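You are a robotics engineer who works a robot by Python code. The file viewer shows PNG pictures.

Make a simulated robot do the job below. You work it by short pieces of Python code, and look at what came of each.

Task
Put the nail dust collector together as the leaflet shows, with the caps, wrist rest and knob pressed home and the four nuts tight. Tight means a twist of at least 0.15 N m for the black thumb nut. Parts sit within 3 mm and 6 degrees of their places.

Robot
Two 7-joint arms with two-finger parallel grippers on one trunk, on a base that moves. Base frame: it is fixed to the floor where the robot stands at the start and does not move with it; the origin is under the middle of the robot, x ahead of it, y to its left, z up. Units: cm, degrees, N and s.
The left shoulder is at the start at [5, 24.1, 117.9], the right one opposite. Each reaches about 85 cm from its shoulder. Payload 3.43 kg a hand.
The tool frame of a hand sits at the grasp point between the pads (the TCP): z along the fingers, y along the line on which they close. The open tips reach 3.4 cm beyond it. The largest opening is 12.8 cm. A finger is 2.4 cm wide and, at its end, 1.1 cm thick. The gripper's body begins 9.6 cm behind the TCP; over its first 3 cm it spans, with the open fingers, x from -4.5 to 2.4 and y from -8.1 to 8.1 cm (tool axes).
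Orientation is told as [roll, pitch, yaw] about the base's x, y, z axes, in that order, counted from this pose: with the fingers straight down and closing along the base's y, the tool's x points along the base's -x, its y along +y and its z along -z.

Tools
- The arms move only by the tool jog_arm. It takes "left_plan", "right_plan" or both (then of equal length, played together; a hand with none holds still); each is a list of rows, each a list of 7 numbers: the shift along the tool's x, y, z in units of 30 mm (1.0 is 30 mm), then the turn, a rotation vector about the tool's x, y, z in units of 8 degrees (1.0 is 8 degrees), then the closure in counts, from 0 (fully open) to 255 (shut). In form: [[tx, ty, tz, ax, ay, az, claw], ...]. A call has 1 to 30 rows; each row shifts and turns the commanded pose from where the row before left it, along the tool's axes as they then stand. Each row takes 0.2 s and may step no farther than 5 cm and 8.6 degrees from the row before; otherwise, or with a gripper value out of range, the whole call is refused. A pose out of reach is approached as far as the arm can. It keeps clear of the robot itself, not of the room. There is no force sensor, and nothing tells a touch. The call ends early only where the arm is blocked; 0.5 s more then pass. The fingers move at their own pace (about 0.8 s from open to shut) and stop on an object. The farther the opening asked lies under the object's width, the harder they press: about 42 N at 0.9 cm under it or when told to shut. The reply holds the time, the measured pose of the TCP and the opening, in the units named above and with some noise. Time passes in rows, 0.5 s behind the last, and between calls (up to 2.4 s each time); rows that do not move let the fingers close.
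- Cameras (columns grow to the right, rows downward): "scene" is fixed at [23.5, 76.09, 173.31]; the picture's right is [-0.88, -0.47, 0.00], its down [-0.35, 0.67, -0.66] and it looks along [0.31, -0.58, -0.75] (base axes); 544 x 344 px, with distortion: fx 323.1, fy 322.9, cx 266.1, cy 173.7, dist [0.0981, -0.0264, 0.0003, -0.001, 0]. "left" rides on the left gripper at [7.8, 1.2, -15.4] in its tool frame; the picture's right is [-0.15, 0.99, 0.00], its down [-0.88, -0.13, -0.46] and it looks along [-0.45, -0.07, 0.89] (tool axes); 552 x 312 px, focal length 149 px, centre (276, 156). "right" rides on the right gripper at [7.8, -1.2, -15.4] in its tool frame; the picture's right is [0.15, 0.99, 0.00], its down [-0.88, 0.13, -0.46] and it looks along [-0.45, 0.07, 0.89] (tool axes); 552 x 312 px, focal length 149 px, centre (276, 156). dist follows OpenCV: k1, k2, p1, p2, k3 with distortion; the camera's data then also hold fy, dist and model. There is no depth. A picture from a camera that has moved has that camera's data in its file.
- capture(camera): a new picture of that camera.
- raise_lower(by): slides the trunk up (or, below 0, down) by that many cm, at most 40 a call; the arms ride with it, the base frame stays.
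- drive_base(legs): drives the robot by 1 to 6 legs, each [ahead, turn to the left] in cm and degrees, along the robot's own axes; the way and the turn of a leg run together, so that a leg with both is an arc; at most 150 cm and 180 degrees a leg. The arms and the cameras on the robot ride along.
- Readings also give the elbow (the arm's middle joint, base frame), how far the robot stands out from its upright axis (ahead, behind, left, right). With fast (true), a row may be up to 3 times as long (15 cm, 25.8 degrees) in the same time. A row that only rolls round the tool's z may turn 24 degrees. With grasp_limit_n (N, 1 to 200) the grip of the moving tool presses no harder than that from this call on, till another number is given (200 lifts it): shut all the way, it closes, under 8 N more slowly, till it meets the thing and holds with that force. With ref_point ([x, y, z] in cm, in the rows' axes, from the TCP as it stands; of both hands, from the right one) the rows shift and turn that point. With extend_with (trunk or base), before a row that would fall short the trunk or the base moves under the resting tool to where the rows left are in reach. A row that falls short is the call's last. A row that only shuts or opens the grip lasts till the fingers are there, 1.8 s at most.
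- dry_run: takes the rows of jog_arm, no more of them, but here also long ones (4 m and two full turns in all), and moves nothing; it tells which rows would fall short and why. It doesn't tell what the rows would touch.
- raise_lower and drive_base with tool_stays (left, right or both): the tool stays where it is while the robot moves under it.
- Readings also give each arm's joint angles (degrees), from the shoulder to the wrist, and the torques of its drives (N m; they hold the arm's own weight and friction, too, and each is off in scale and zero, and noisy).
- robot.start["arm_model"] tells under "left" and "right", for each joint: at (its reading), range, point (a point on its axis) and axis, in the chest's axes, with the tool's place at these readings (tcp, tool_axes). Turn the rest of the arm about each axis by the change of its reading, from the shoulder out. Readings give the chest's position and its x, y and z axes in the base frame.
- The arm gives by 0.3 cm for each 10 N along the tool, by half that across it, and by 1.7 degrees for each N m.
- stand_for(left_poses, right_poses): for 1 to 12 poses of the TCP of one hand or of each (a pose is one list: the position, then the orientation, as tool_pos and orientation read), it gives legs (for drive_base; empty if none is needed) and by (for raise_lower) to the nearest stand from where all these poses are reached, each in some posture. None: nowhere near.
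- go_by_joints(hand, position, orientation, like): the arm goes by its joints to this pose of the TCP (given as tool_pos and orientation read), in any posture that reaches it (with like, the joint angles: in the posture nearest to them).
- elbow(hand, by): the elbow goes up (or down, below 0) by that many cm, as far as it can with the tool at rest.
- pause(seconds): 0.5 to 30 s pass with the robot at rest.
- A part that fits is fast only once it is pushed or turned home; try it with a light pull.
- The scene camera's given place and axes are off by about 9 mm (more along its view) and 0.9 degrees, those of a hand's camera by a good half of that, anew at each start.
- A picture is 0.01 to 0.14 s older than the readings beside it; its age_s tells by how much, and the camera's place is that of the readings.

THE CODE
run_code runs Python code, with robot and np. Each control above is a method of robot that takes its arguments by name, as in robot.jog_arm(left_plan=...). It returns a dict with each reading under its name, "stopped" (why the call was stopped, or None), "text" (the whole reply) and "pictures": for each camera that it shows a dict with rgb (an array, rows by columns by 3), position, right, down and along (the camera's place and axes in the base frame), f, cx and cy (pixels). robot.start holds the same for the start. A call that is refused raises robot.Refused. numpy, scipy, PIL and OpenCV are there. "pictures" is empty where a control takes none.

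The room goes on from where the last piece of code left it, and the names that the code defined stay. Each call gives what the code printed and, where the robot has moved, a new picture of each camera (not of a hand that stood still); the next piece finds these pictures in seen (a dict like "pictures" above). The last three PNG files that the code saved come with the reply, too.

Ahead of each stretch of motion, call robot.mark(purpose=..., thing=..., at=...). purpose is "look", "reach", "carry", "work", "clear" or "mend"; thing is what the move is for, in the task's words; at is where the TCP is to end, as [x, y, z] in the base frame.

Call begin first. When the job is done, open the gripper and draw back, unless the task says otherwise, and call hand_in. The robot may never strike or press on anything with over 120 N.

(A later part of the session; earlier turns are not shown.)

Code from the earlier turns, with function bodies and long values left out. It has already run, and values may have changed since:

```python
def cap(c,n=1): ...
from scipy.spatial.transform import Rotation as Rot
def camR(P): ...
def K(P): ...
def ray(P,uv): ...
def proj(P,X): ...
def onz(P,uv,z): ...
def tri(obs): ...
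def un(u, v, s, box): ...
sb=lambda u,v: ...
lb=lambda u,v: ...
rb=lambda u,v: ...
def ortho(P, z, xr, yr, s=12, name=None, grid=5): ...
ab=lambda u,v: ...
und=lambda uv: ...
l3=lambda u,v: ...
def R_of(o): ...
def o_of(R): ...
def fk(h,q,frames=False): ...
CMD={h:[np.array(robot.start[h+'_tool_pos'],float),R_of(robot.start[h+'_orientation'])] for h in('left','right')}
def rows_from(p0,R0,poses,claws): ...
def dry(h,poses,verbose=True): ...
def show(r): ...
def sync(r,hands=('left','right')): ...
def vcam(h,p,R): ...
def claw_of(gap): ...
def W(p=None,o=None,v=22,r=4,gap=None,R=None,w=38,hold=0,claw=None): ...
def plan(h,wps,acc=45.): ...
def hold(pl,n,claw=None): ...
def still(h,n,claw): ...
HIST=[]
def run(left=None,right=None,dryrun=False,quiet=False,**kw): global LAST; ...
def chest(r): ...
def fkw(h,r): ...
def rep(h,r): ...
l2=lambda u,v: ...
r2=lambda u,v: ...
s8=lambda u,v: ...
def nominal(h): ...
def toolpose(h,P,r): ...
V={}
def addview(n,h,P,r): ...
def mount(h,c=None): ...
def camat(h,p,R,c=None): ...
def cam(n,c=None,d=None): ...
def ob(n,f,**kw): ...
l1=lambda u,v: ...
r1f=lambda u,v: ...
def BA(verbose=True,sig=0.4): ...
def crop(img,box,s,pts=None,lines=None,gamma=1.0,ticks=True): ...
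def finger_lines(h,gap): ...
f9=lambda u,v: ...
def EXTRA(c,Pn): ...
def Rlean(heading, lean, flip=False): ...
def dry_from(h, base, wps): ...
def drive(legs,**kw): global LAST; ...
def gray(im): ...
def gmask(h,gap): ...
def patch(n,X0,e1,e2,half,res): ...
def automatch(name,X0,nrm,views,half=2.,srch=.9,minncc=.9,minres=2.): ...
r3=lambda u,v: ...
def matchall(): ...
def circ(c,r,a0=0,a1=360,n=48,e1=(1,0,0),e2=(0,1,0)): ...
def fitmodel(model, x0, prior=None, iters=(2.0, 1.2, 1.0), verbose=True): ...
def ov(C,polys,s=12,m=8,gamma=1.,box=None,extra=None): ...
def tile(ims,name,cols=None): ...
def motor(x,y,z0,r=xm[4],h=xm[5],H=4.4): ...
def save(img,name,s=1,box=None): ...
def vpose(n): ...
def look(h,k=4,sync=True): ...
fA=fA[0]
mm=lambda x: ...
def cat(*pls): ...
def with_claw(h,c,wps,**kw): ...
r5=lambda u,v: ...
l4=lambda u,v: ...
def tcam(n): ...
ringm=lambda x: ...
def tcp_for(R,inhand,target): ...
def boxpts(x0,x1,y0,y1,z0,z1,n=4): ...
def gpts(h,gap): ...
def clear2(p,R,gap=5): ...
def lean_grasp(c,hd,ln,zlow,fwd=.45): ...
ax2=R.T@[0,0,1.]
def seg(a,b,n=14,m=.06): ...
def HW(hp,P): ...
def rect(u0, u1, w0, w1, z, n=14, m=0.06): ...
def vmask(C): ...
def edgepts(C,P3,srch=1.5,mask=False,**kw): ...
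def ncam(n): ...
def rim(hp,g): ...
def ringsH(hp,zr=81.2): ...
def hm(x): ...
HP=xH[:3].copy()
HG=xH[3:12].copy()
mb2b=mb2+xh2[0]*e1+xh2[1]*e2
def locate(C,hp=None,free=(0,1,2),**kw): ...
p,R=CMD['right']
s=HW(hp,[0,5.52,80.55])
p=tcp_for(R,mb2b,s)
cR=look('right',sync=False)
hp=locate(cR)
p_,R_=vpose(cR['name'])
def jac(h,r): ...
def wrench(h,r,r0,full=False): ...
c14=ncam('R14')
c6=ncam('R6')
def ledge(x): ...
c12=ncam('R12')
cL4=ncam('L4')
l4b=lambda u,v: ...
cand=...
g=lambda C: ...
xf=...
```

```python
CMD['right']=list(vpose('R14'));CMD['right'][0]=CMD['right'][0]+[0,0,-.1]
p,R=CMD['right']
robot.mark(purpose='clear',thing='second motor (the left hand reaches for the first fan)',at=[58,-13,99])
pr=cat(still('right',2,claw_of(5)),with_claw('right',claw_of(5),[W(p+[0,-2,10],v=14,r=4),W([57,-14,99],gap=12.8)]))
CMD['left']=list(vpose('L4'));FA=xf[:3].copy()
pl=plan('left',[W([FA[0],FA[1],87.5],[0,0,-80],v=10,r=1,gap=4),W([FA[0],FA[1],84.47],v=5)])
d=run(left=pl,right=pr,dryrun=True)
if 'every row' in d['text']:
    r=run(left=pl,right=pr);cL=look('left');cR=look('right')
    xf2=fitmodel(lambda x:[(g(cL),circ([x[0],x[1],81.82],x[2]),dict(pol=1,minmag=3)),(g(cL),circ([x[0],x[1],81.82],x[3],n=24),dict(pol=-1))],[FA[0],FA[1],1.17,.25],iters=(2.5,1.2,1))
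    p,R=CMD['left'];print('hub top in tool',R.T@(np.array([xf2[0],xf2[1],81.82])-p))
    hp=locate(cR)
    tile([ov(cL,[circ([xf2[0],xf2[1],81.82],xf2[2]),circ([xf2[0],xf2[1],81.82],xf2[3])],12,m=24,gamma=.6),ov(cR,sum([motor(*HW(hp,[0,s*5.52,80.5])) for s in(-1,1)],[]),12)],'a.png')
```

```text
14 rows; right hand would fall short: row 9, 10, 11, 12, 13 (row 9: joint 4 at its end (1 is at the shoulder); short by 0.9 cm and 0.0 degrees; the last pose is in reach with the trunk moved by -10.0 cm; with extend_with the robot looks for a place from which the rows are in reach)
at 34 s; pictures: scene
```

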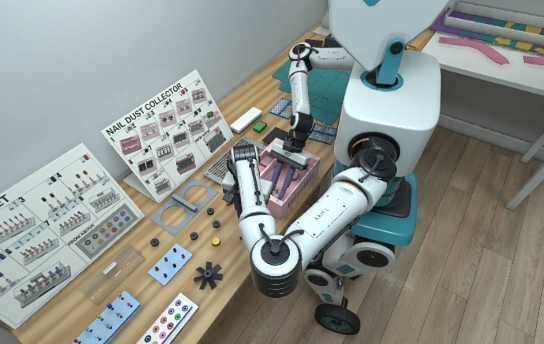

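```python
p,R=CMD['right']
robot.mark(purpose='clear',thing='second motor (the left hand reaches for the first fan)',at=[65,-11,99])
pr=cat(still('right',2,claw_of(5)),with_claw('right',claw_of(5),[W(p+[.5,-1.5,11],v=14,r=3),W([65,-11,99],R=Rlean(90,24,True),gap=12.8)]))
d=run(left=pl,right=pr,dryrun=True)
def hubfit(C,c,z,**kw):
    return fitmodel(lambda x:[(g(C),circ([x[0],x[1],z],x[2]),dict(pol=1,minmag=3)),(g(C),circ([x[0],x[1],z],x[3],n=24),dict(pol=-1))],[c[0],c[1],1.17,.25],iters=kw.get('iters',(2.5,1.2,1)))
if 'every row' in d['text']:
    r=run(left=pl,right=pr);cL=look('left');cR=look('right')
    xf2=hubfit(cL,FA,81.82)
    p,R=CMD['left'];print('hub top in tool',R.T@(np.array([xf2[0],xf2[1],81.82])-p))
    hp=locate(cR)
    tile([ov(cL,[circ([xf2[0],xf2[1],81.82],xf2[2]),circ([xf2[0],xf2[1],81.82],xf2[3])],12,m=24,gamma=.6),ov(cR,sum([motor(*HW(hp,[0,s*5.52,80.5])) for s in(-1,1)],[]),12)],'a.png')
```

```text
14 rows; every row is in reach
left t 36.8 cmd [54.28 32.94 84.47] [  0.   0. -80.] | meas-cmd [-0.04  0.1   0.05] [-0.1, -0.1, -80.2] | fk-cmd [-0.06  0.04  0.02] [ -0.1  -0.2 -80.1] gap 4.02
   q [90.5, 66.7, -111.7, 128.0, 76.9, -73.2, -27.0] tq [9.17, -0.55, 5.05, 1.31, 0.0, -0.08, -0.03] elbow [35.22, 54.96, 116.81] chest [25.91, 0.43, 117.77]
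right t 36.8 cmd [ 65. -11.  99.] [  0.  24. -90.] | meas-cmd [-0.05  0.02  0.33] [-0.1, 23.8, -90.2] | fk-cmd [-0.13 -0.01  0.2 ] [ -0.2  23.9 -90.3] gap 12.81
   q [96.4, 69.0, -90.7, 128.6, -76.3, 70.3, -21.3] tq [8.76, -0.75, 5.97, -0.18, 0.07, -0.25, 0.13] elbow [52.48, -47.56, 119.13] chest [25.91, 0.43, 117.77]
view L5
view R15
fit [54.267, 32.953, 1.187, 0.249] med res 0.10 n 72
hub top in tool [-0.06  0.07  2.69]
housing shift [ 0.04 -0.03  0.15]
at 37 s; pictures: scene, right, left, a.png
```

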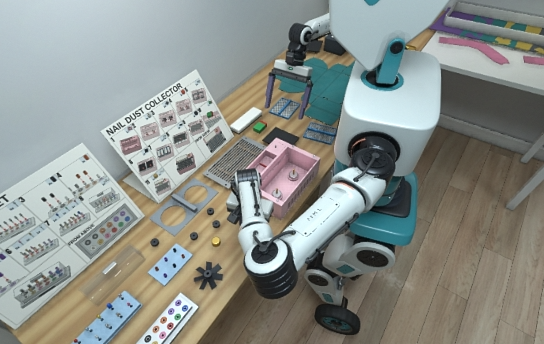

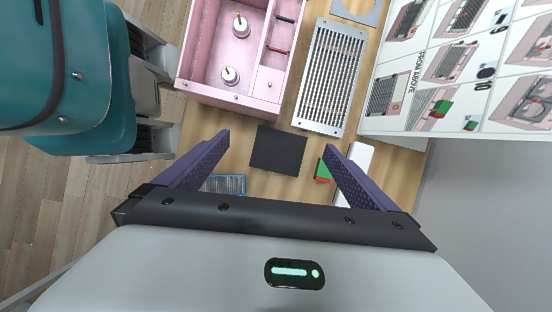

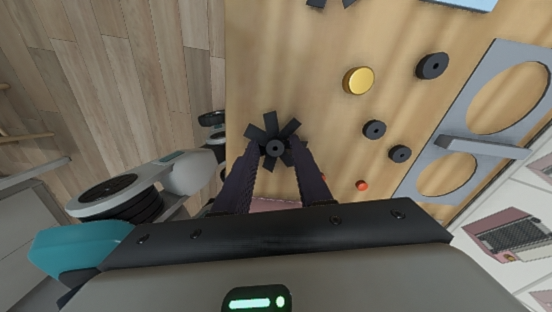

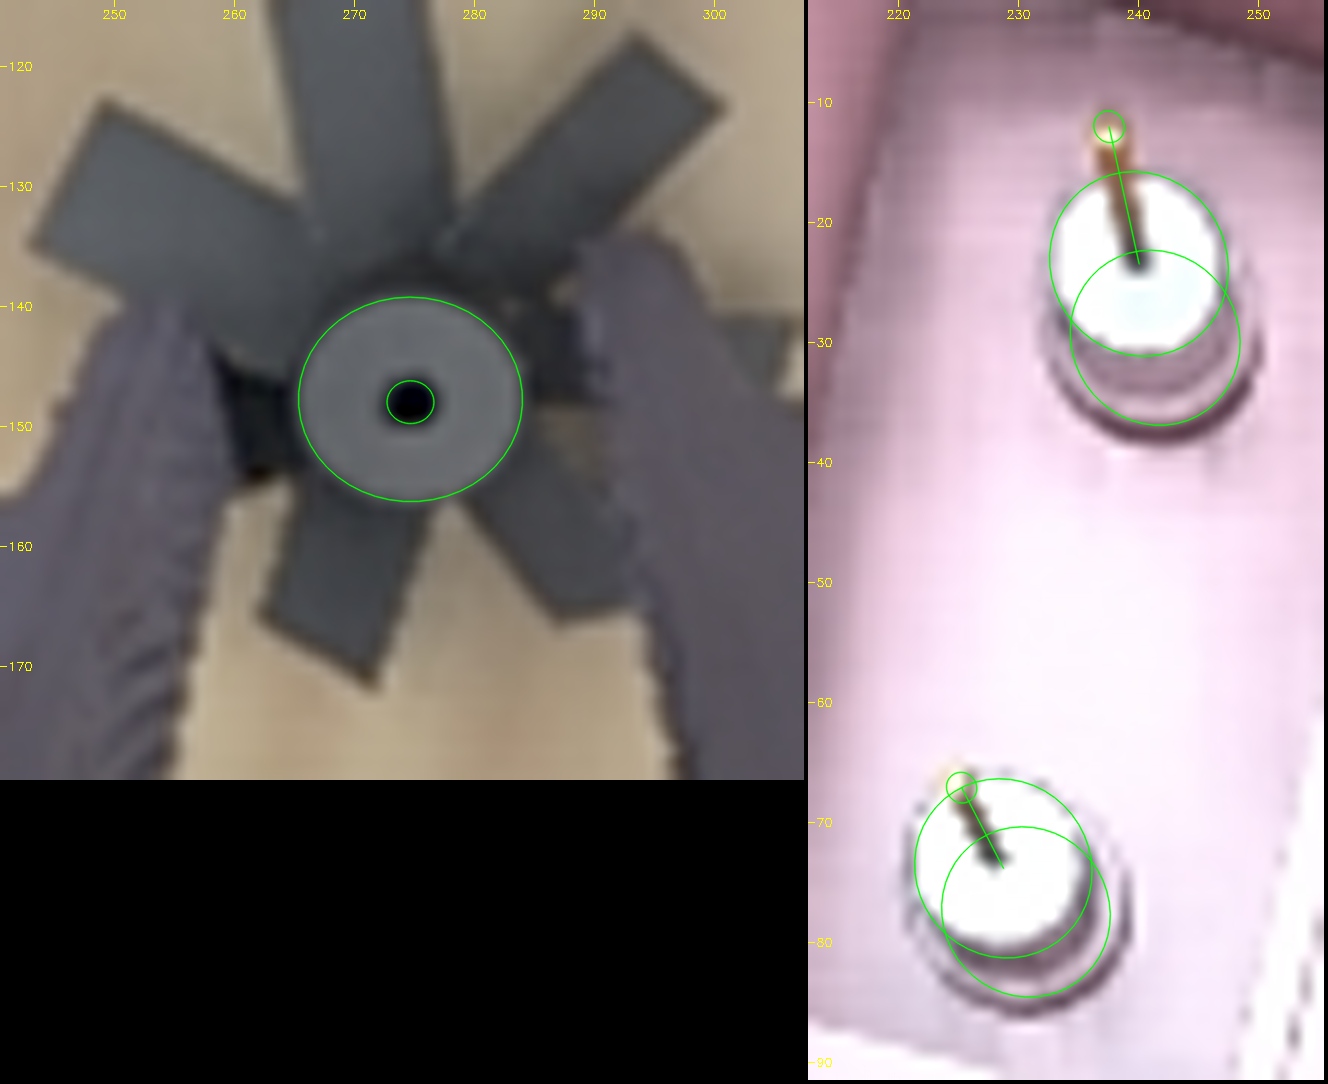

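```python
robot.mark(purpose='reach',thing='first fan',at=list(CMD['left'][0]))
r=run(left=still('left',2,claw_of(1.95)));rg=r
cL=look('left');p,R=CMD['left'];zhub=(R.T@(np.array([xf2[0],xf2[1],81.82])-p))[2];axF=R.T@[0,0,1.]
if 2.0<r['left_finger_gap']<2.5:
    SR=HW(HP,[0,-5.52,0])
    robot.mark(purpose='carry',thing='first fan',at=[SR[0],SR[1],87])
    pl=plan('left',[W(p+[0,0,12],v=16,r=3),W([SR[0],SR[1],96.5],[0,0,-80],v=18)])
    d=run(left=pl,dryrun=True)
    if 'every row' in d['text']:
        r=run(left=pl);cL=look('left');cR=look('right');hp=locate(cL)
        tile([ov(cL,[q for q,o in rim(hp,HG)]+sum([motor(*HW(hp,[0,s*5.52,80.5])) for s in(-1,1)],[]),6,box=(190,20,350,200)),crop(cR['rgb'],(150,0,310,130),5)],'a.png')
```

```text
left t 37.7 cmd [54.19 33.01 84.51] [ -0.1  -0.1 -80.2] | meas-cmd [0.05 0.03 0.01] [0.0, -0.2, -80.1] | fk-cmd [ 0.03 -0.03 -0.02] [ -0.1  -0.2 -80.1] gap 2.18
   q [90.5, 66.7, -111.7, 128.0, 76.9, -73.2, -27.0] tq [8.5, -0.02, 4.96, 1.33, -0.04, 0.01, 0.0] elbow [35.22, 54.96, 116.81] chest [25.91, 0.43, 117.77]
view L6
14 rows; every row is in reach
left t 40.8 cmd [53.11  4.88 96.5 ] [  0.   0. -80.] | meas-cmd [ 0.39  0.04 -0.27] [-0.2, 0.3, -79.7] | fk-cmd [ 0.2   0.27 -0.32] [ -0.    0.4 -79.6] gap 2.18
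   q [102.1, 11.6, -95.9, 120.7, 98.7, -81.4, 18.2] tq [10.76, 1.1, 6.19, -0.34, -0.14, -0.01, 0.0] elbow [55.57, 34.77, 124.24] chest [25.78, 0.6, 117.89]
view L7
view R16
housing shift [-0.03 -0.04 -0.03]
at 41 s; pictures: scene, left, a.png
```

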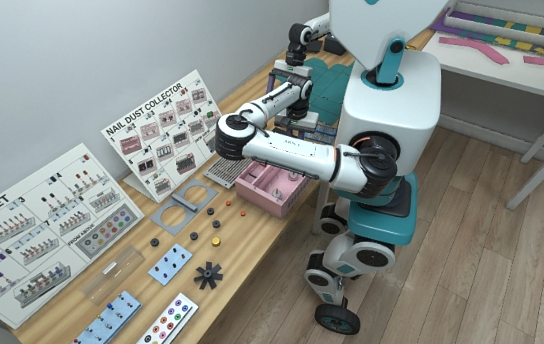

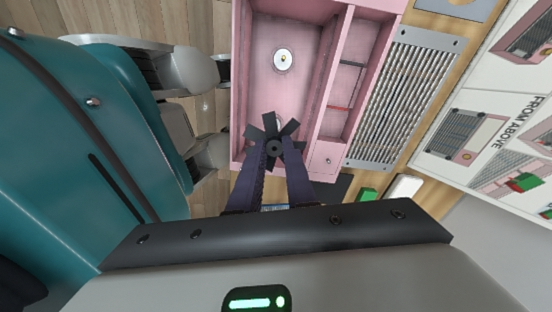

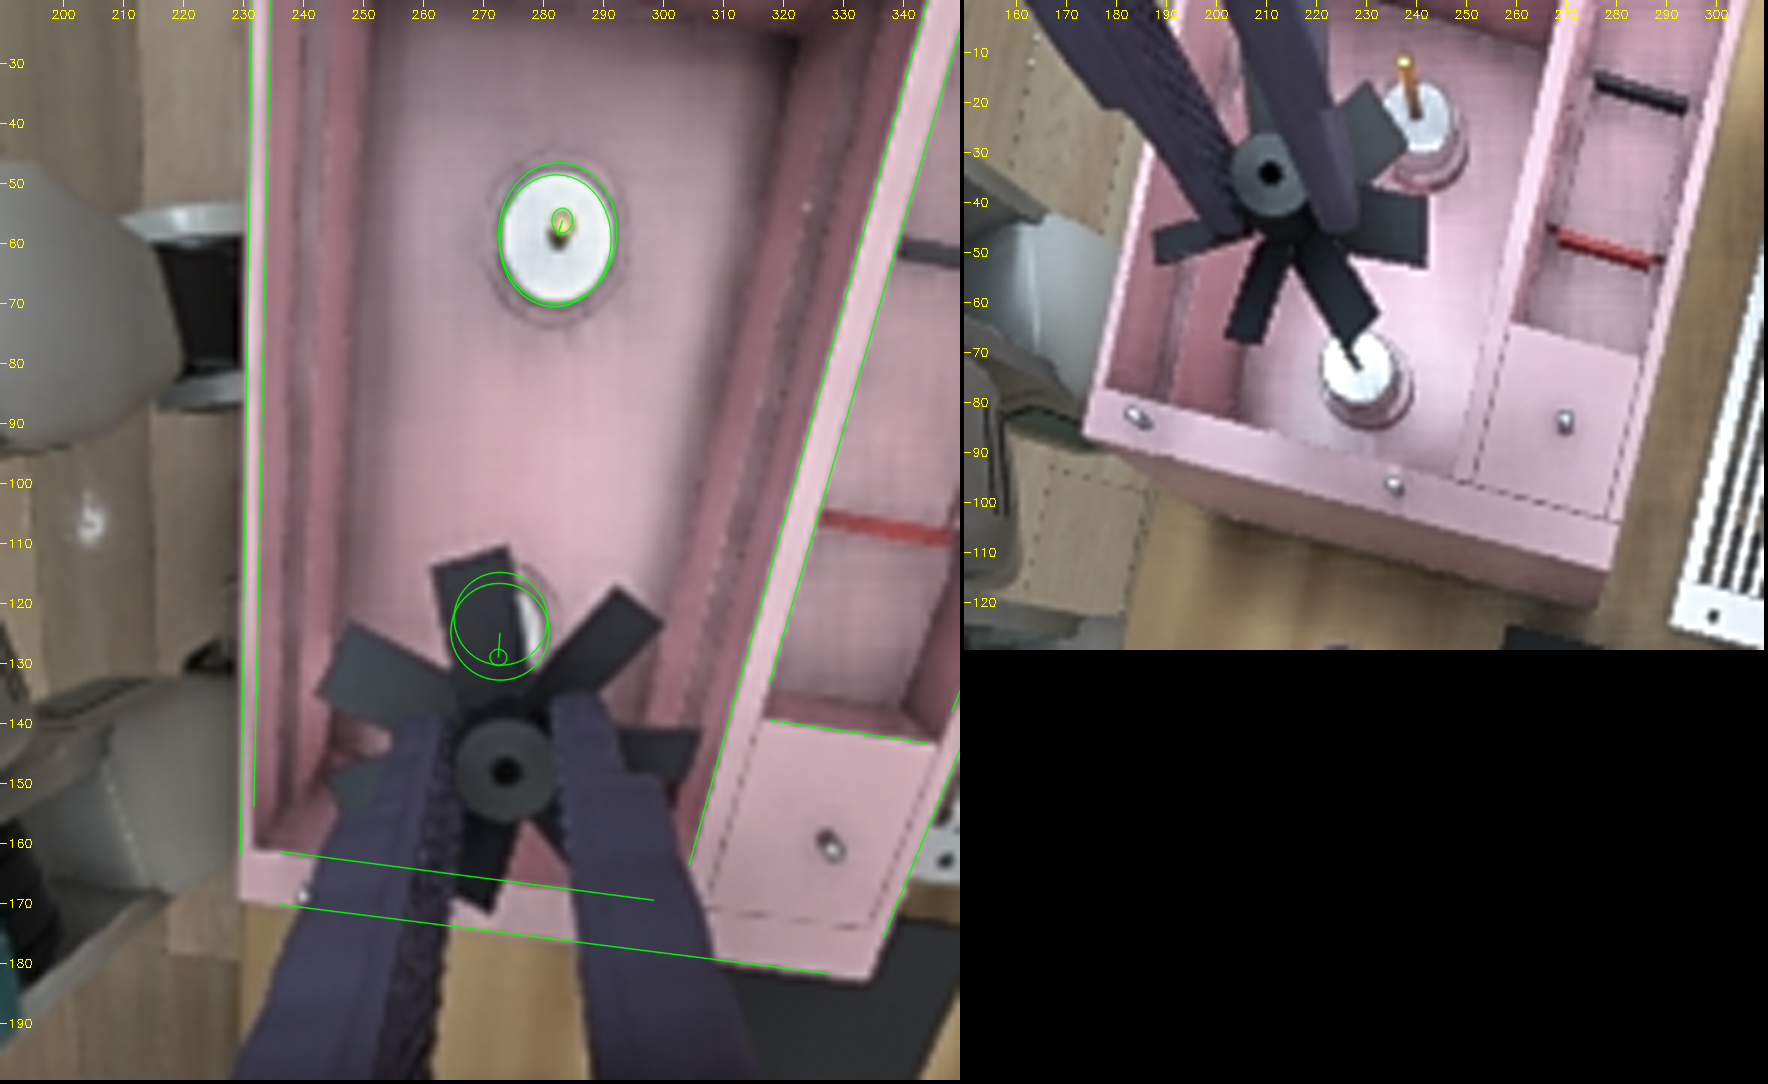

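```python
def motorfit(C,c,z=82.15,a0=0,a1=360,**kw):
    return fitmodel(lambda x:[(C,circ([x[0],x[1],z],x[2],a0,a1),dict(ch=(-1,1,0)) if kw.get('hue') else dict(pol=1))],[c[0],c[1],1.52],prior=[1,1,.03],iters=(2,1.2,1))[:2]
def toH(hp,P):
    c,s=np.cos(np.radians(hp[2])),np.sin(np.radians(hp[2]));d=np.array(P[:2])-hp[:2];return np.array([c*d[0]+s*d[1],-s*d[0]+c*d[1]])
SR=HW(HP,[0,-5.52,0]);SL=HW(HP,[0,5.52,0])
for n,cs in(('R8',[SR]),('R15',[SR,SL]),('R16',[SR]),('L7',[SL])):
    C=ncam(n);hp=locate(C)
    for c in cs: print(n,toH(hp,motorfit(C,c)))
cL=ncam('L7');cR=ncam('R16');TL=tcam('L7')
xh=hubfit(TL,[0,0],zhub);hubT=np.array([xh[0],xh[1],zhub]);p,R=vpose('L7');hw=p+R@hubT;print(hubT,hw)
xr_=hubfit(cR,hw,hw[2]);print('right cam',xr_[:2]-hw[:2],tri([(cL,proj(cL,hw)),(cR,proj(cR,[xr_[0],xr_[1],hw[2]]))]))
```

```text
housing shift [ 0.02 -0.04  0.  ]
fit [53.03, 4.846, 1.502] med res 0.20 n 50
R8 [-0.1  -5.52]
housing shift [ 0.04 -0.03  0.15]
fit [53.023, 4.951, 1.472] med res 0.10 n 49
R15 [-0.16 -5.43]
fit [54.326, 15.82, 1.483] med res 0.12 n 51
R15 [-0.04  5.51]
housing shift [-0.08  0.01  0.19]
fit [52.903, 5.004, 1.467] med res 0.10 n 48
R16 [-0.16 -5.41]
housing shift [-0.03 -0.04 -0.03]
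fit [54.322, 15.726, 1.473] med res 0.09 n 51
L7 [0.01 5.44]
fit [-0.043, -0.073, 1.372, 0.25] med res 0.35 n 17
[-0.04 -0.07  2.69] [53.37  4.96 93.52]
fit [53.41, 4.891, 1.133, 0.264] med res 0.12 n 56
right cam [ 0.04 -0.07] (array([53.37,  4.94, 93.45]), [array([ 0., -0.]), array([-0.,  0.])])
at 41 s; pictures: none, as the robot has not moved
```

```python
xh=hubfit(cL,hw,hw[2]);hubT=R.T@(np.array([xh[0],xh[1],hw[2]])-p);print(hubT)
fanB=hubT-2.1*axF   # lower mouth of the hub's hole, in the tool frame
MRH=np.array([-.13,-5.47]);ZTIP=84.87
hp=locate(cL);s=HW(hp,[*MRH,ZTIP+.6])
def level(R,ax): # smallest turn of R that makes the held axis upright
    a=R@ax;v=np.cross(a,[0,0,1.]);return Rot.from_rotvec(v).as_matrix()@R
Rg=level(R,axF);pt=tcp_for(Rg,fanB,s);print(pt,o_of(Rg))
r=run(left=hold(plan('left',[W(pt+[0,0,2.5],R=Rg,v=10,r=1),W(pt,v=5)]),1));r0=r;cL=look('left');cR=look('right')
def both(c,inT,axis_z=None):
    p,R=CMD['left'];hw=p+R@inT;hpL=locate(cL);hpR=locate(cR)
    xl=hubfit(cL,hw,hw[2]);xr_=hubfit(cR,hw,hw[2])
    print('z',hw[2],'axis',R@axF,'left cam: hub in housing',toH(hpL,xl),'right cam',toH(hpR,xr_),'want',c)
    return hpL,hpR,xl,xr_,hw
hpL,hpR,xl,xr_,hw=both(MRH,hubT)
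tile([ov(cL,[circ([xl[0],xl[1],hw[2]],1.2)]+motor(*HW(hpL,[*MRH,80.5])),12,m=16,gamma=.7),ov(cR,[circ([xr_[0],xr_[1],hw[2]],1.2)]+motor(*HW(hpR,[*MRH,80.5])),12,m=16,gamma=.7)],'a.png')
```

```text
fit [53.434, 4.948, 1.157, 0.295] med res 0.19 n 62
[-0.07 -0.01  2.69]
housing shift [-0.03 -0.04 -0.03]
[52.96  4.98 90.26] [ -0.1   -0.17 -79.62]
left t 42.3 cmd [52.96  4.98 90.26] [ -0.1  -0.2 -79.6] | meas-cmd [-0.12 -0.32  0.01] [0.1, -0.2, -79.7] | fk-cmd [-0.17 -0.17 -0.06] [  0.1  -0.3 -79.6] gap 2.18
   q [96.0, 10.0, -102.9, 121.3, 88.7, -76.6, 21.2] tq [11.06, 0.66, 6.1, 0.32, -0.05, 0.0, 0.07] elbow [56.29, 33.98, 120.96] chest [25.79, 0.6, 117.89]
view L8
view R17
housing shift [-0.05  0.12  0.09]
housing shift [-0.1   0.01  0.21]
fit [52.82, 4.649, 1.159, 0.292] med res 0.19 n 65
fit [52.782, 4.562, 1.109, 0.219] med res 0.12 n 61
z 87.5453023462043 axis [-0.  0.  1.] left cam: hub in housing [-0.21 -5.89] right cam [-0.22 -5.87] want [-0.13 -5.47]
at 42 s; pictures: scene, left, a.png
```

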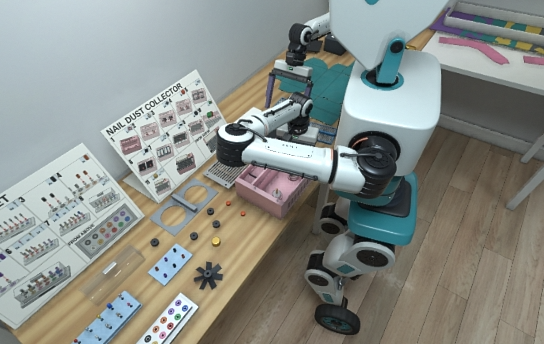

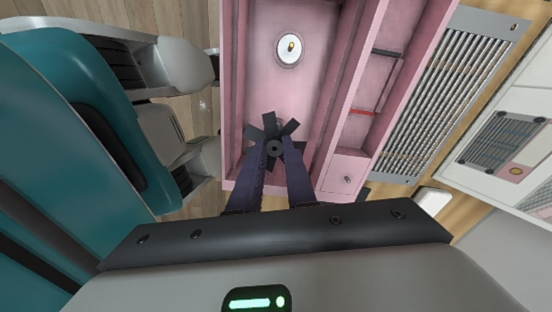

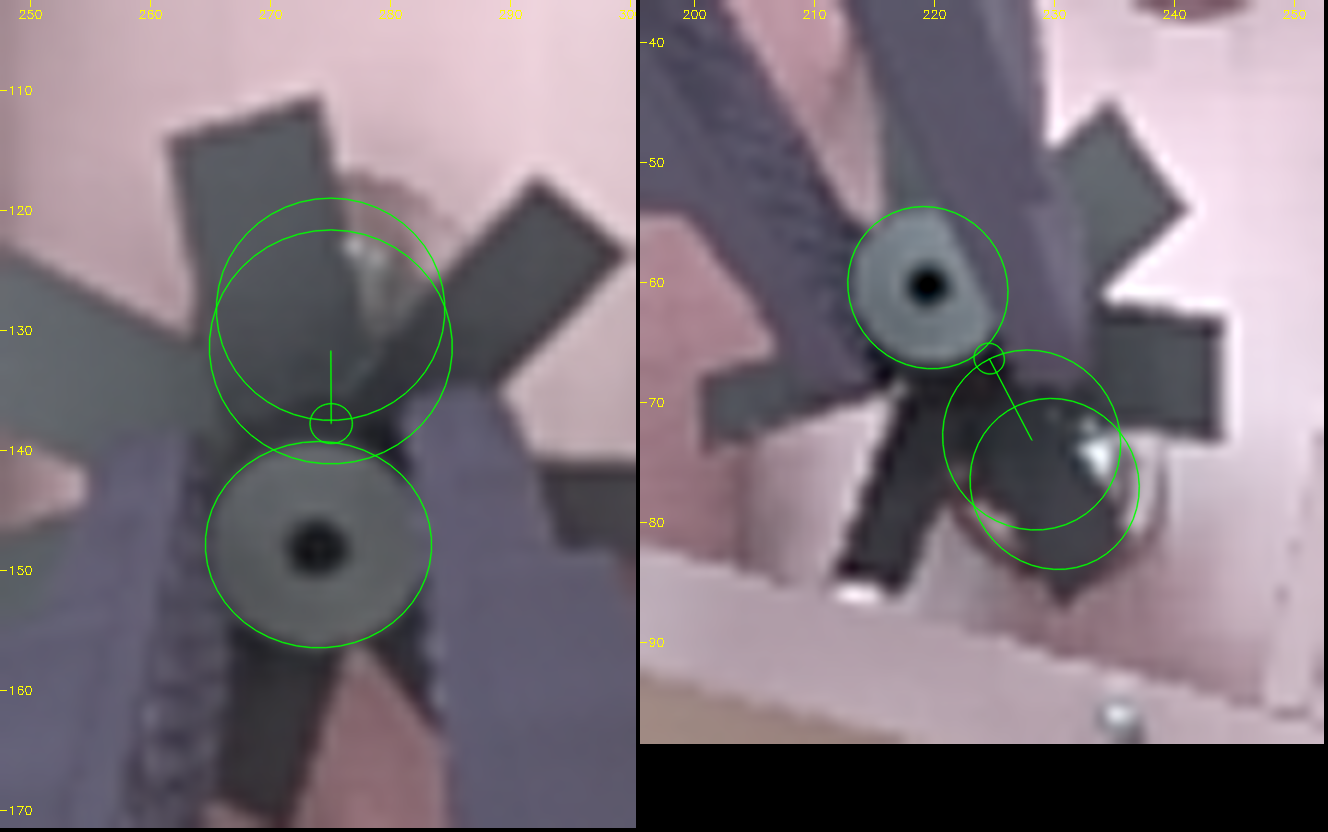

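```python
def Hvec(d): 
    c,s=np.cos(np.radians(HP[2])),np.sin(np.radians(HP[2]));return np.array([c*d[0]-s*d[1],s*d[0]+c*d[1],0])
err=np.array([-.13,-5.45])-(toH(hpL,xl)+toH(hpR,xr_))/2
p,R=CMD['left']
r=run(left=hold(plan('left',[W(p+Hvec(err)+[0,0,-.3],v=3)]),1));r0=r;cL=look('left');cR=look('right')
hpL,hpR,xl,xr_,hw=both(MRH,hubT)
```

```text
left t 43.1 cmd [52.94  5.15 89.94] [  0.1  -0.3 -79.7] | meas-cmd [-0.1   0.16  0.1 ] [0.2, -0.3, -79.6] | fk-cmd [-0.03  0.22  0.08] [  0.2  -0.3 -79.6] gap 2.18
   q [95.9, 11.1, -103.3, 121.8, 88.3, -76.4, 20.6] tq [10.65, 0.65, 5.67, 0.14, -0.01, 0.03, -0.05] elbow [56.32, 34.2, 120.69] chest [25.79, 0.6, 117.89]
view L9
view R18
housing shift [-0.08  0.14  0.04]
housing shift [-0.09  0.    0.21]
fit [52.909, 5.214, 1.159, 0.296] med res 0.20 n 65
fit [52.925, 5.115, 1.126, 0.2] med res 0.10 n 60
z 87.3426804658819 axis [-0.01  0.    1.  ] left cam: hub in housing [-0.15 -5.33] right cam [-0.15 -5.3 ] want [-0.13 -5.47]
at 43 s; pictures: scene, left
```

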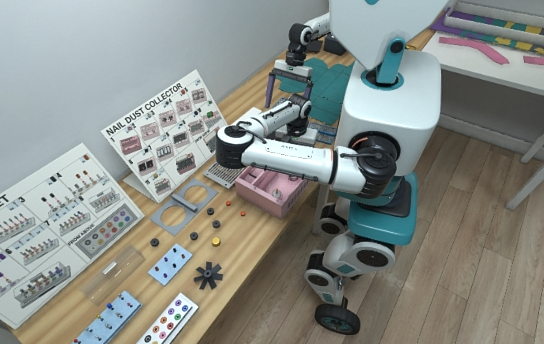

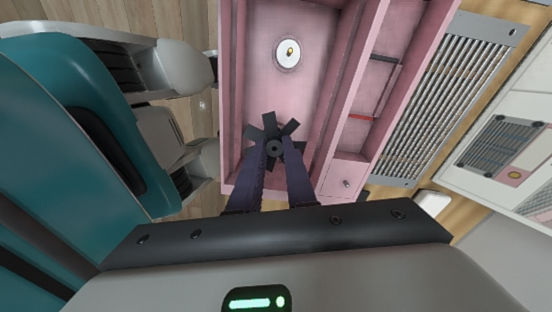

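```python
err=np.array([-.13,-5.45])-(toH(hpL,xl)+toH(hpR,xr_))/2
p,R=CMD['left'];pa=p+Hvec(err)*.7
r=run(left=plan('left',[W(pa+[0,0,-.2],v=2,r=0),W(pa+[0,0,-.8],v=2)]));print('force',wrench('left',r,r0))
keep=[CMD['left'][0].copy(),CMD['left'][1].copy()];cL=look('left');cR=look('right')
hpL,hpR,xl,xr_,hw=both(MRH,hubT)
```

```text
left t 44.0 cmd [52.9   5.2  89.23] [  0.2  -0.3 -79.6] | meas-cmd [ 0.08 -0.12  0.22] [0.2, -0.3, -79.6] | fk-cmd [-0.06  0.04  0.11] [  0.1  -0.3 -79.6] gap 2.18
   q [95.1, 10.7, -104.0, 121.5, 87.3, -76.0, 20.9] tq [11.61, 0.11, 5.6, 0.27, -0.05, -0.07, 0.03] elbow [56.19, 33.9, 120.14] chest [25.8, 0.61, 117.89]
force [-0.18 -0.49 -1.61]
view L10
view R19
housing shift [-0.06  0.08  0.03]
housing shift [-0.08  0.02  0.17]
fit [52.918, 5.083, 1.158, 0.291] med res 0.18 n 65
fit [52.907, 5.042, 1.133, 0.211] med res 0.08 n 56
z 86.69156090895667 axis [-0.  0.  1.] left cam: hub in housing [-0.16 -5.41] right cam [-0.16 -5.39] want [-0.13 -5.47]
at 44 s; pictures: scene, left
```

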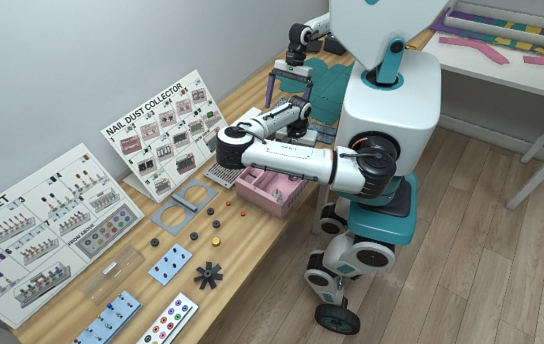

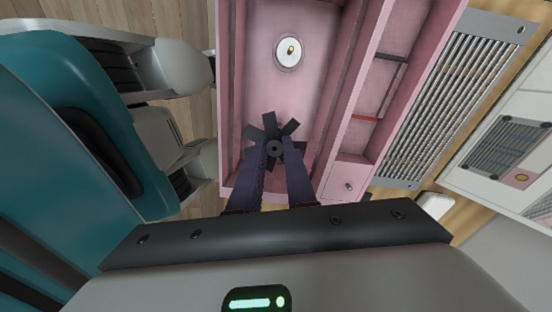

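```python
p,R=CMD['left']
r=run(left=plan('left',[W(p+[0,0,84.35-hw[2]],v=3)]));print('force',wrench('left',r,r0))
cL=look('left');cR=look('right');p,R=CMD['left'];print(p+R@hubT)
tile([crop(cL['rgb'],(245,115,305,175),10,gamma=.7),crop(cR['rgb'],(195,40,255,100),10,gamma=.7)],'a.png')
```

```text
left t 45.5 cmd [52.91  5.17 87.04] [  0.1  -0.3 -79.6] | meas-cmd [-0.07 -0.1   0.11] [0.2, -0.5, -79.8] | fk-cmd [-0.01 -0.23  0.16] [  0.2  -0.5 -79.6] gap 2.18
   q [94.5, 9.9, -106.8, 120.9, 85.2, -73.6, 21.4] tq [9.19, 0.25, 4.16, 1.39, 0.37, -0.3, -0.09] elbow [56.56, 34.05, 119.31] chest [25.83, 0.39, 117.36]
force [ 1.96 -1.54  3.54]
view L11
view R20
[52.93  4.89 84.46]
at 45 s; pictures: scene, left, a.png
```

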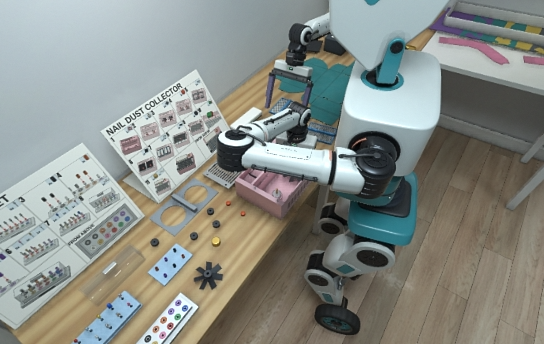

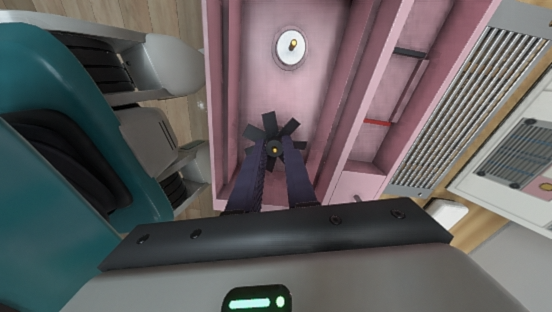

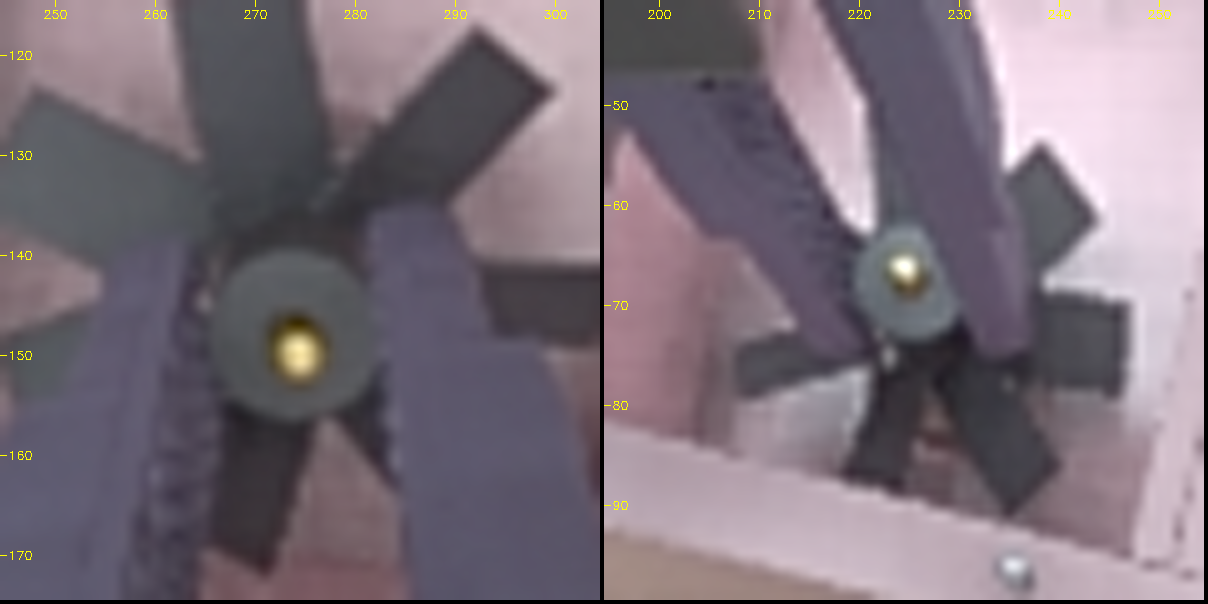

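```python
p,R=CMD['left'];cS=cam('S0');cL1=cam('L1')
fB=tri([(cS,sb(406,1099)),(cL1,(402.5,104))])[0];FB=onz(cS,sb(406,1099),81.82);print(fB,FB,onz(cS,sb(674,851),81.82)-FA)
robot.mark(purpose='clear',thing='first fan',at=list(p+[0,0,9]))
r=run(left=cat(still('left',2,claw_of(4))),quiet=True)
robot.mark(purpose='reach',thing='second fan',at=[FB[0],FB[1],84.5])
pl=plan('left',[W(p+[0,1,10],v=16,r=4),W([FB[0]-1,FB[1]-12,96],r=8),W([FB[0],FB[1],89],[0,0,-80],v=16)])
d=run(left=pl,dryrun=True)
if 'every row' in d['text']:
    r=run(left=hold(pl,1));cL=look('left');cR=look('right')
    xf2=hubfit(cL,FB,81.82,iters=(3,1.5,1))
    tile([ov(cL,[circ([xf2[0],xf2[1],81.82],xf2[2])],10,m=30,gamma=.6),crop(cR['rgb'],(195,0,265,100),8,gamma=.7)],'a.png')
```

```text
[58.94 50.76 81.37] [58.97 50.9  81.82] [ 0.07 -0.05 -0.  ]
17 rows; every row is in reach
left t 50.3 cmd [58.97 50.9  89.  ] [  0.   0. -80.] | meas-cmd [ 0.05  0.12 -0.23] [-0.6, -0.1, -80.2] | fk-cmd [ 0.14  0.25 -0.17] [ -0.5  -0.1 -80.2] gap 3.96
   q [92.9, 77.2, -103.8, 100.4, 88.9, -79.5, -67.0] tq [8.81, -0.88, 6.25, 0.67, -0.13, -0.02, 0.04] elbow [29.9, 56.0, 118.33] chest [25.99, 0.51, 118.18]
view L12
view R21
fit [58.832, 50.999, 1.173, 0.198] med res 0.09 n 72
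at 50 s; pictures: scene, left, a.png
```

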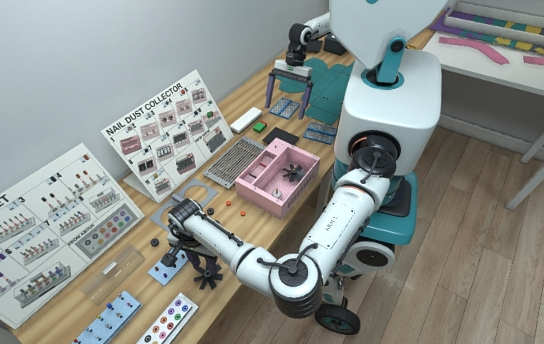

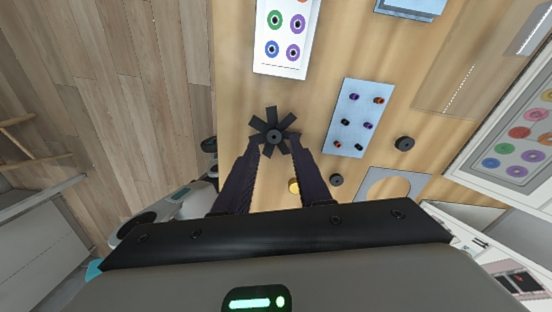

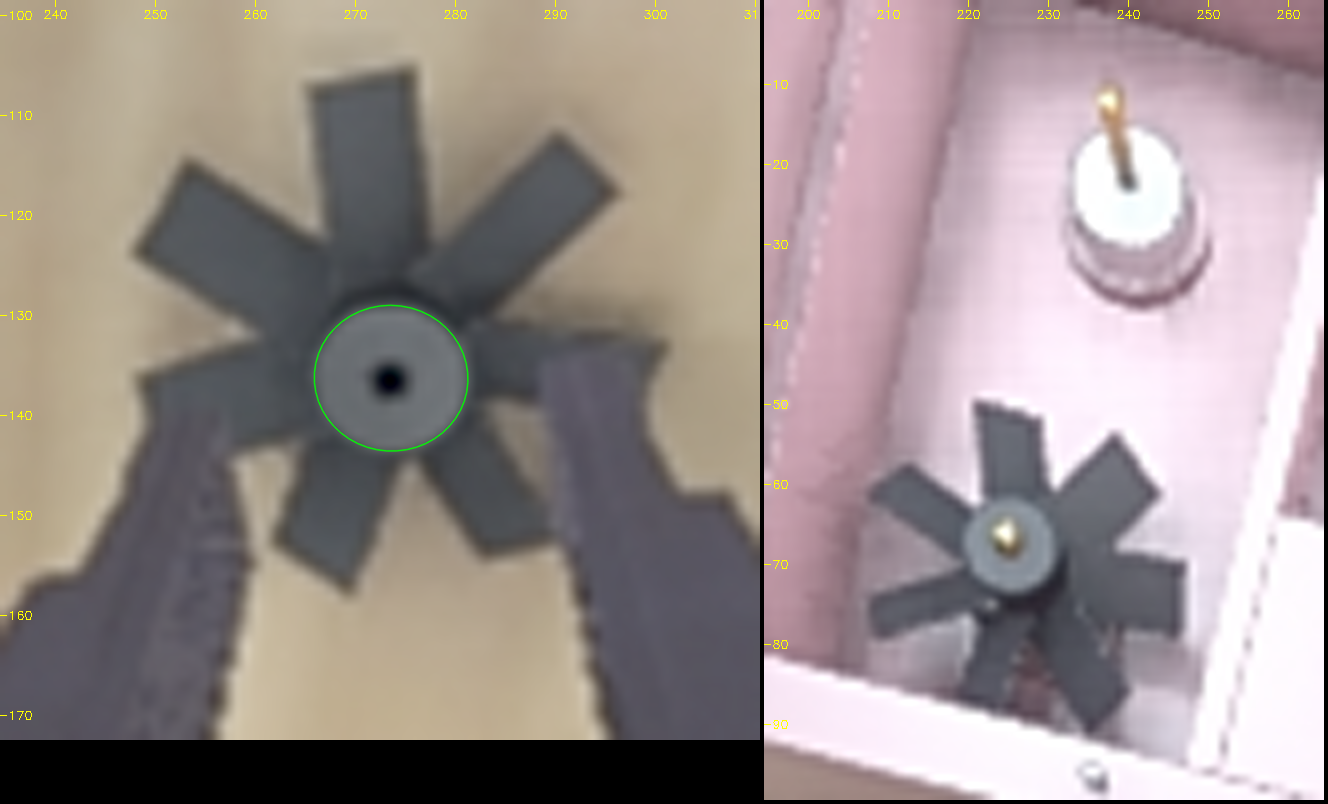

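```python
FB=np.array([xf2[0],xf2[1],81.82])
r=run(left=plan('left',[W([FB[0],FB[1],84.47],[0,0,-80],v=6)]));cL=look('left')
xf2=hubfit(cL,FB,81.82);p,R=CMD['left'];o=R.T@(np.array([xf2[0],xf2[1],81.82])-p);print('hub in tool',o)
if abs(o[0])<.5 and abs(o[1])<.6 and abs(o[2]-2.65)<.25:
    pg=np.array([xf2[0],xf2[1],84.5]) if np.linalg.norm(o[:2])>.15 else p
    r=run(left=([(pg,R)]*2,[claw_of(3),claw_of(1.95)]));cL=look('left');p,R=CMD['left']
    xh=hubfit(cL,p,81.82);hubT=R.T@(np.array([xh[0],xh[1],81.82])-p);axF=R.T@[0,0,1.];fanB=hubT-2.1*axF;print(hubT)
    MLH=np.array([-.02,5.48])
    if 2.0<r['left_finger_gap']<2.5:
        Rg=level(R,axF);pt=tcp_for(Rg,fanB,HW(HP,[*MLH,ZTIP+.9]))
        robot.mark(purpose='carry',thing='second fan',at=[pt[0],pt[1],87.1])
        pl=plan('left',[W(p+[0,-1,12],v=16,r=6),W([pt[0],pt[1],97],R=Rg,v=20,r=2.5),W(pt,v=7)])
        d=run(left=pl,dryrun=True)
        if 'every row' in d['text']:
            r=run(left=hold(pl,1));r0=r;cL=look('left');cR=look('right')
            hpL,hpR,xl,xr_,hw=both(MLH,hubT)
            tile([ov(cL,[circ([xl[0],xl[1],hw[2]],1.2)]+motor(*HW(hpL,[*MLH,80.5])),12,m=16,gamma=.7),crop(cR['rgb'],(205,0,270,50),12,gamma=.7)],'a.png')
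```

```text
left t 51.7 cmd [58.83 51.   84.47] [  0.   0. -80.] | meas-cmd [0.07 0.02 0.13] [0.0, 0.3, -80.2] | fk-cmd [ 0.22 -0.13  0.17] [  0.1   0.1 -80.2] gap 3.96
   q [87.7, 75.9, -105.4, 99.5, 86.3, -72.7, -66.0] tq [8.85, 0.05, 6.2, 0.2, -0.12, 0.09, -0.01] elbow [30.84, 55.99, 116.96] chest [25.99, 0.51, 118.18]
view L13
fit [58.842, 50.975, 1.178, 0.269] med res 0.09 n 72
hub in tool [ 0.08 -0.06  2.77]
left t 52.7 cmd [58.92 50.89 84.59] [  0.    0.2 -80.2] | meas-cmd [ 0.06 -0.09 -0.05] [0.0, 0.3, -80.2] | fk-cmd [ 0.09  0.01 -0.01] [  0.    0.2 -80.2] gap 2.25
   q [87.6, 75.9, -105.4, 99.5, 86.2, -72.7, -65.9] tq [8.62, 1.0, 6.24, 0.2, 0.02, -0.07, -0.06] elbow [30.84, 55.99, 116.96] chest [25.99, 0.51, 118.18]
view L14
fit [58.902, 50.894, 1.147, 0.263] med res 0.19 n 71
[ 0.07 -0.03  2.72]
18 rows; every row is in reach
left t 56.8 cmd [54.36 15.74 90.59] [  0.    0.2 -80.2] | meas-cmd [0.12 0.09 0.16] [0.0, 0.3, -80.2] | fk-cmd [0.07 0.2  0.11] [  0.1   0.2 -80.2] gap 2.24
   q [97.0, 33.6, -104.1, 129.9, 87.9, -78.6, 5.6] tq [10.5, -0.38, 5.44, -0.1, -0.05, 0.0, 0.04] elbow [50.27, 44.88, 120.4] chest [25.89, 0.45, 117.58]
view L15
view R22
housing shift [-0.   -0.07  0.12]
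housing shift [-0.05 -0.02  0.17]
fit [54.402, 15.969, 1.163, 0.295] med res 0.10 n 63
fit [54.343, 16.29, 1.483, 0.25] med res 0.03 n 7
z 88.00215508778075 axis [0. 0. 1.] left cam: hub in housing [0.05 5.72] right cam [0.01 5.98] want [-0.02  5.48]
at 57 s; pictures: scene, left, a.png
```

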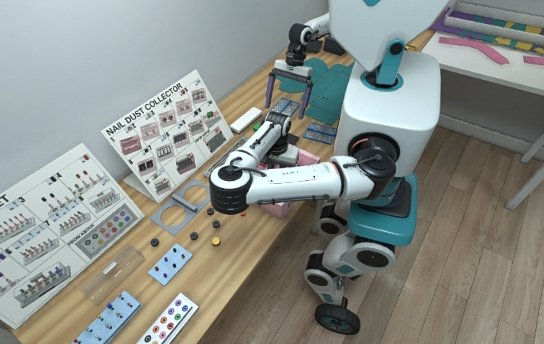

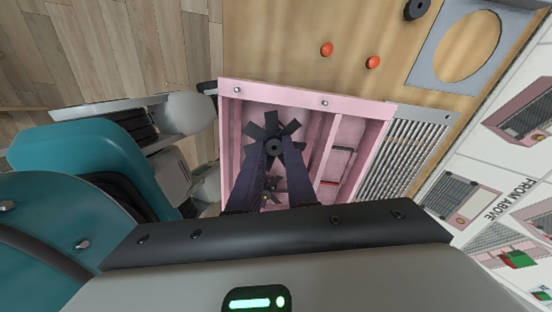

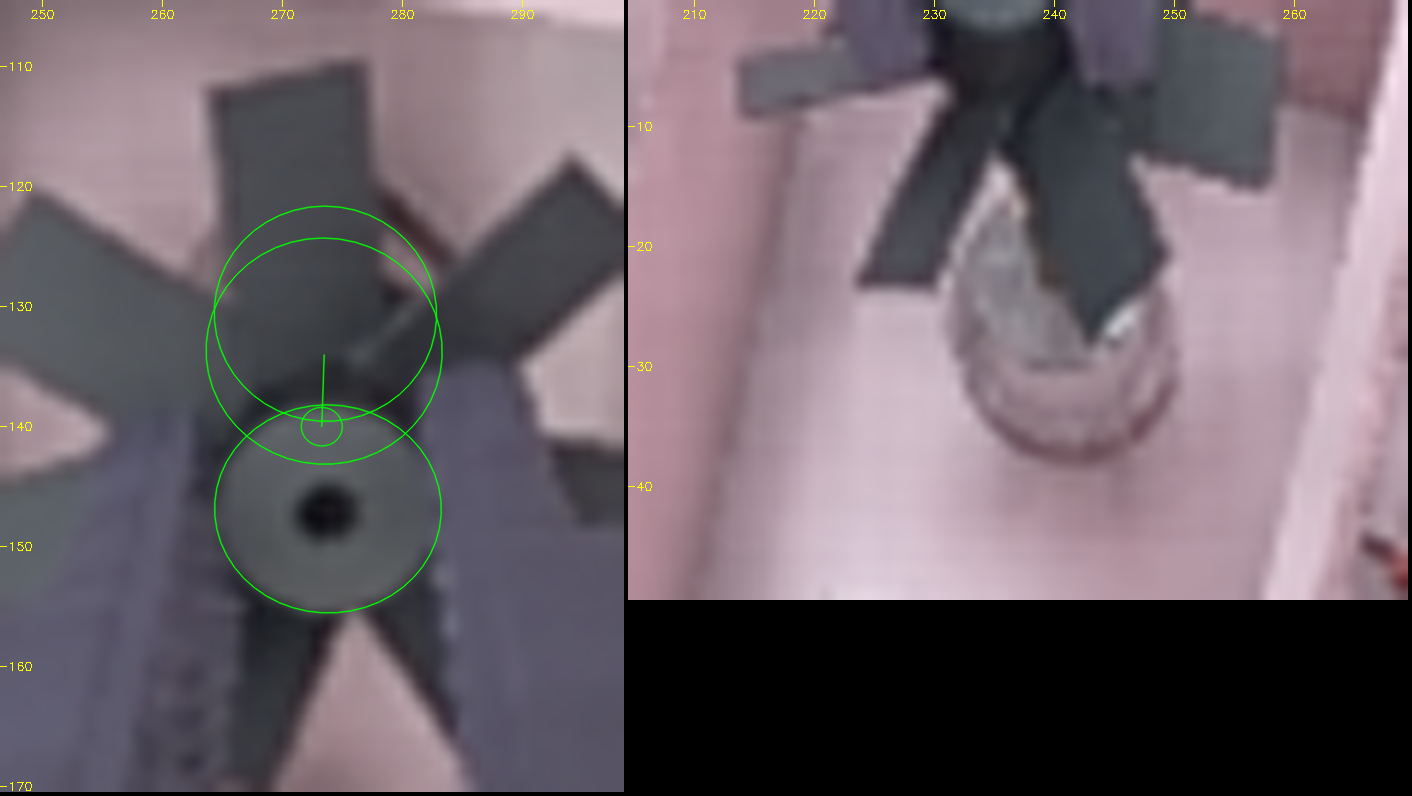

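```python
def hubH():
    p,R=CMD['left'];hw=p+R@hubT;hpL=locate(cL);xl=hubfit(cL,hw,hw[2]);print('z',hw[2].round(2),'hub in housing',toH(hpL,xl));return toH(hpL,xl),hw
err=MLH-toH(hpL,xl);p,R=CMD['left']
r=run(left=plan('left',[W(p+Hvec(err)*.85+[0,0,-.75],v=2.5)]));r0=r;cL=look('left');hh,hw=hubH()
err=MLH-hh
if np.linalg.norm(err)<.22:
    p,R=CMD['left'];pa=p+Hvec(err)*.7;dz=(ZTIP-.45)-(hw[2]-2.1)
    r=run(left=plan('left',[W(pa+[0,0,-.15],v=2,r=0),W(pa+[0,0,dz],v=2)]));F=wrench('left',r,r0);print('force',F);cL=look('left');hh,hw=hubH()
    if F[2]<3 and hw[2]-2.1<ZTIP-.25:
        p,R=CMD['left']
        r=run(left=plan('left',[W(p+[0,0,84.4-hw[2]],v=3)]));print('force',wrench('left',r,r0));cL=look('left');hh,hw=hubH()
cR=look('right')
tile([crop(cL['rgb'],(245,115,305,175),9,gamma=.7),crop(cR['rgb'],(205,0,270,50),9,gamma=.7)],'a.png')
```

```text
left t 57.6 cmd [54.35 15.71 89.97] [  0.    0.2 -80.2] | meas-cmd [ 0.02  0.02 -0.02] [0.0, 0.3, -80.2] | fk-cmd [ 0.13 -0.03  0.03] [  0.1   0.1 -80.2] gap 2.24
   q [96.1, 32.9, -104.7, 129.5, 86.6, -78.1, 6.1] tq [10.42, -0.39, 5.3, 0.15, -0.08, -0.02, 0.06] elbow [50.26, 44.55, 120.02] chest [25.89, 0.46, 117.58]
view L16
housing shift [-0.06 -0.05  0.11]
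fit [54.357, 15.755, 1.165, 0.291] med res 0.19 n 63
z 87.2 hub in housing [0.09 5.49]
left t 58.3 cmd [54.3  15.69 89.24] [  0.1   0.2 -80.2] | meas-cmd [-0.05  0.07 -0.02] [0.0, 0.3, -80.2] | fk-cmd [ 0.08  0.03 -0.06] [ -0.1   0.2 -80.2] gap 2.24
   q [95.1, 32.8, -105.5, 129.3, 85.3, -77.6, 6.2] tq [10.85, 0.32, 5.18, 0.22, -0.09, 0.0, -0.03] elbow [50.94, 45.04, 119.48] chest [25.89, 0.46, 117.58]
force [-0.09 -0.22 -0.65]
view L17
housing shift [-0.06 -0.02  0.1 ]
fit [54.297, 15.774, 1.16, 0.281] med res 0.11 n 63
z 86.52 hub in housing [0.03 5.47]
left t 59.5 cmd [54.33 15.71 87.12] [ -0.    0.2 -80.2] | meas-cmd [-0.04  0.04  0.02] [0.0, 0.3, -80.2] | fk-cmd [-0.02 -0.03 -0.  ] [  0.1   0.2 -80.1] gap 2.24
   q [92.6, 32.2, -107.5, 128.6, 81.5, -76.3, 7.0] tq [10.89, 0.19, 5.13, 0.77, 0.05, -0.02, -0.02] elbow [50.67, 44.45, 118.32] chest [25.88, 0.46, 117.58]
force [ 0.71 -0.27 -1.49]
view L18
housing shift [-0.03  0.01  0.08]
fit [54.259, 15.735, 1.148, 0.45] med res 0.25 n 52
z 84.4 hub in housing [-0.03  5.39]
view R23
at 59 s; pictures: scene, left, a.png
```

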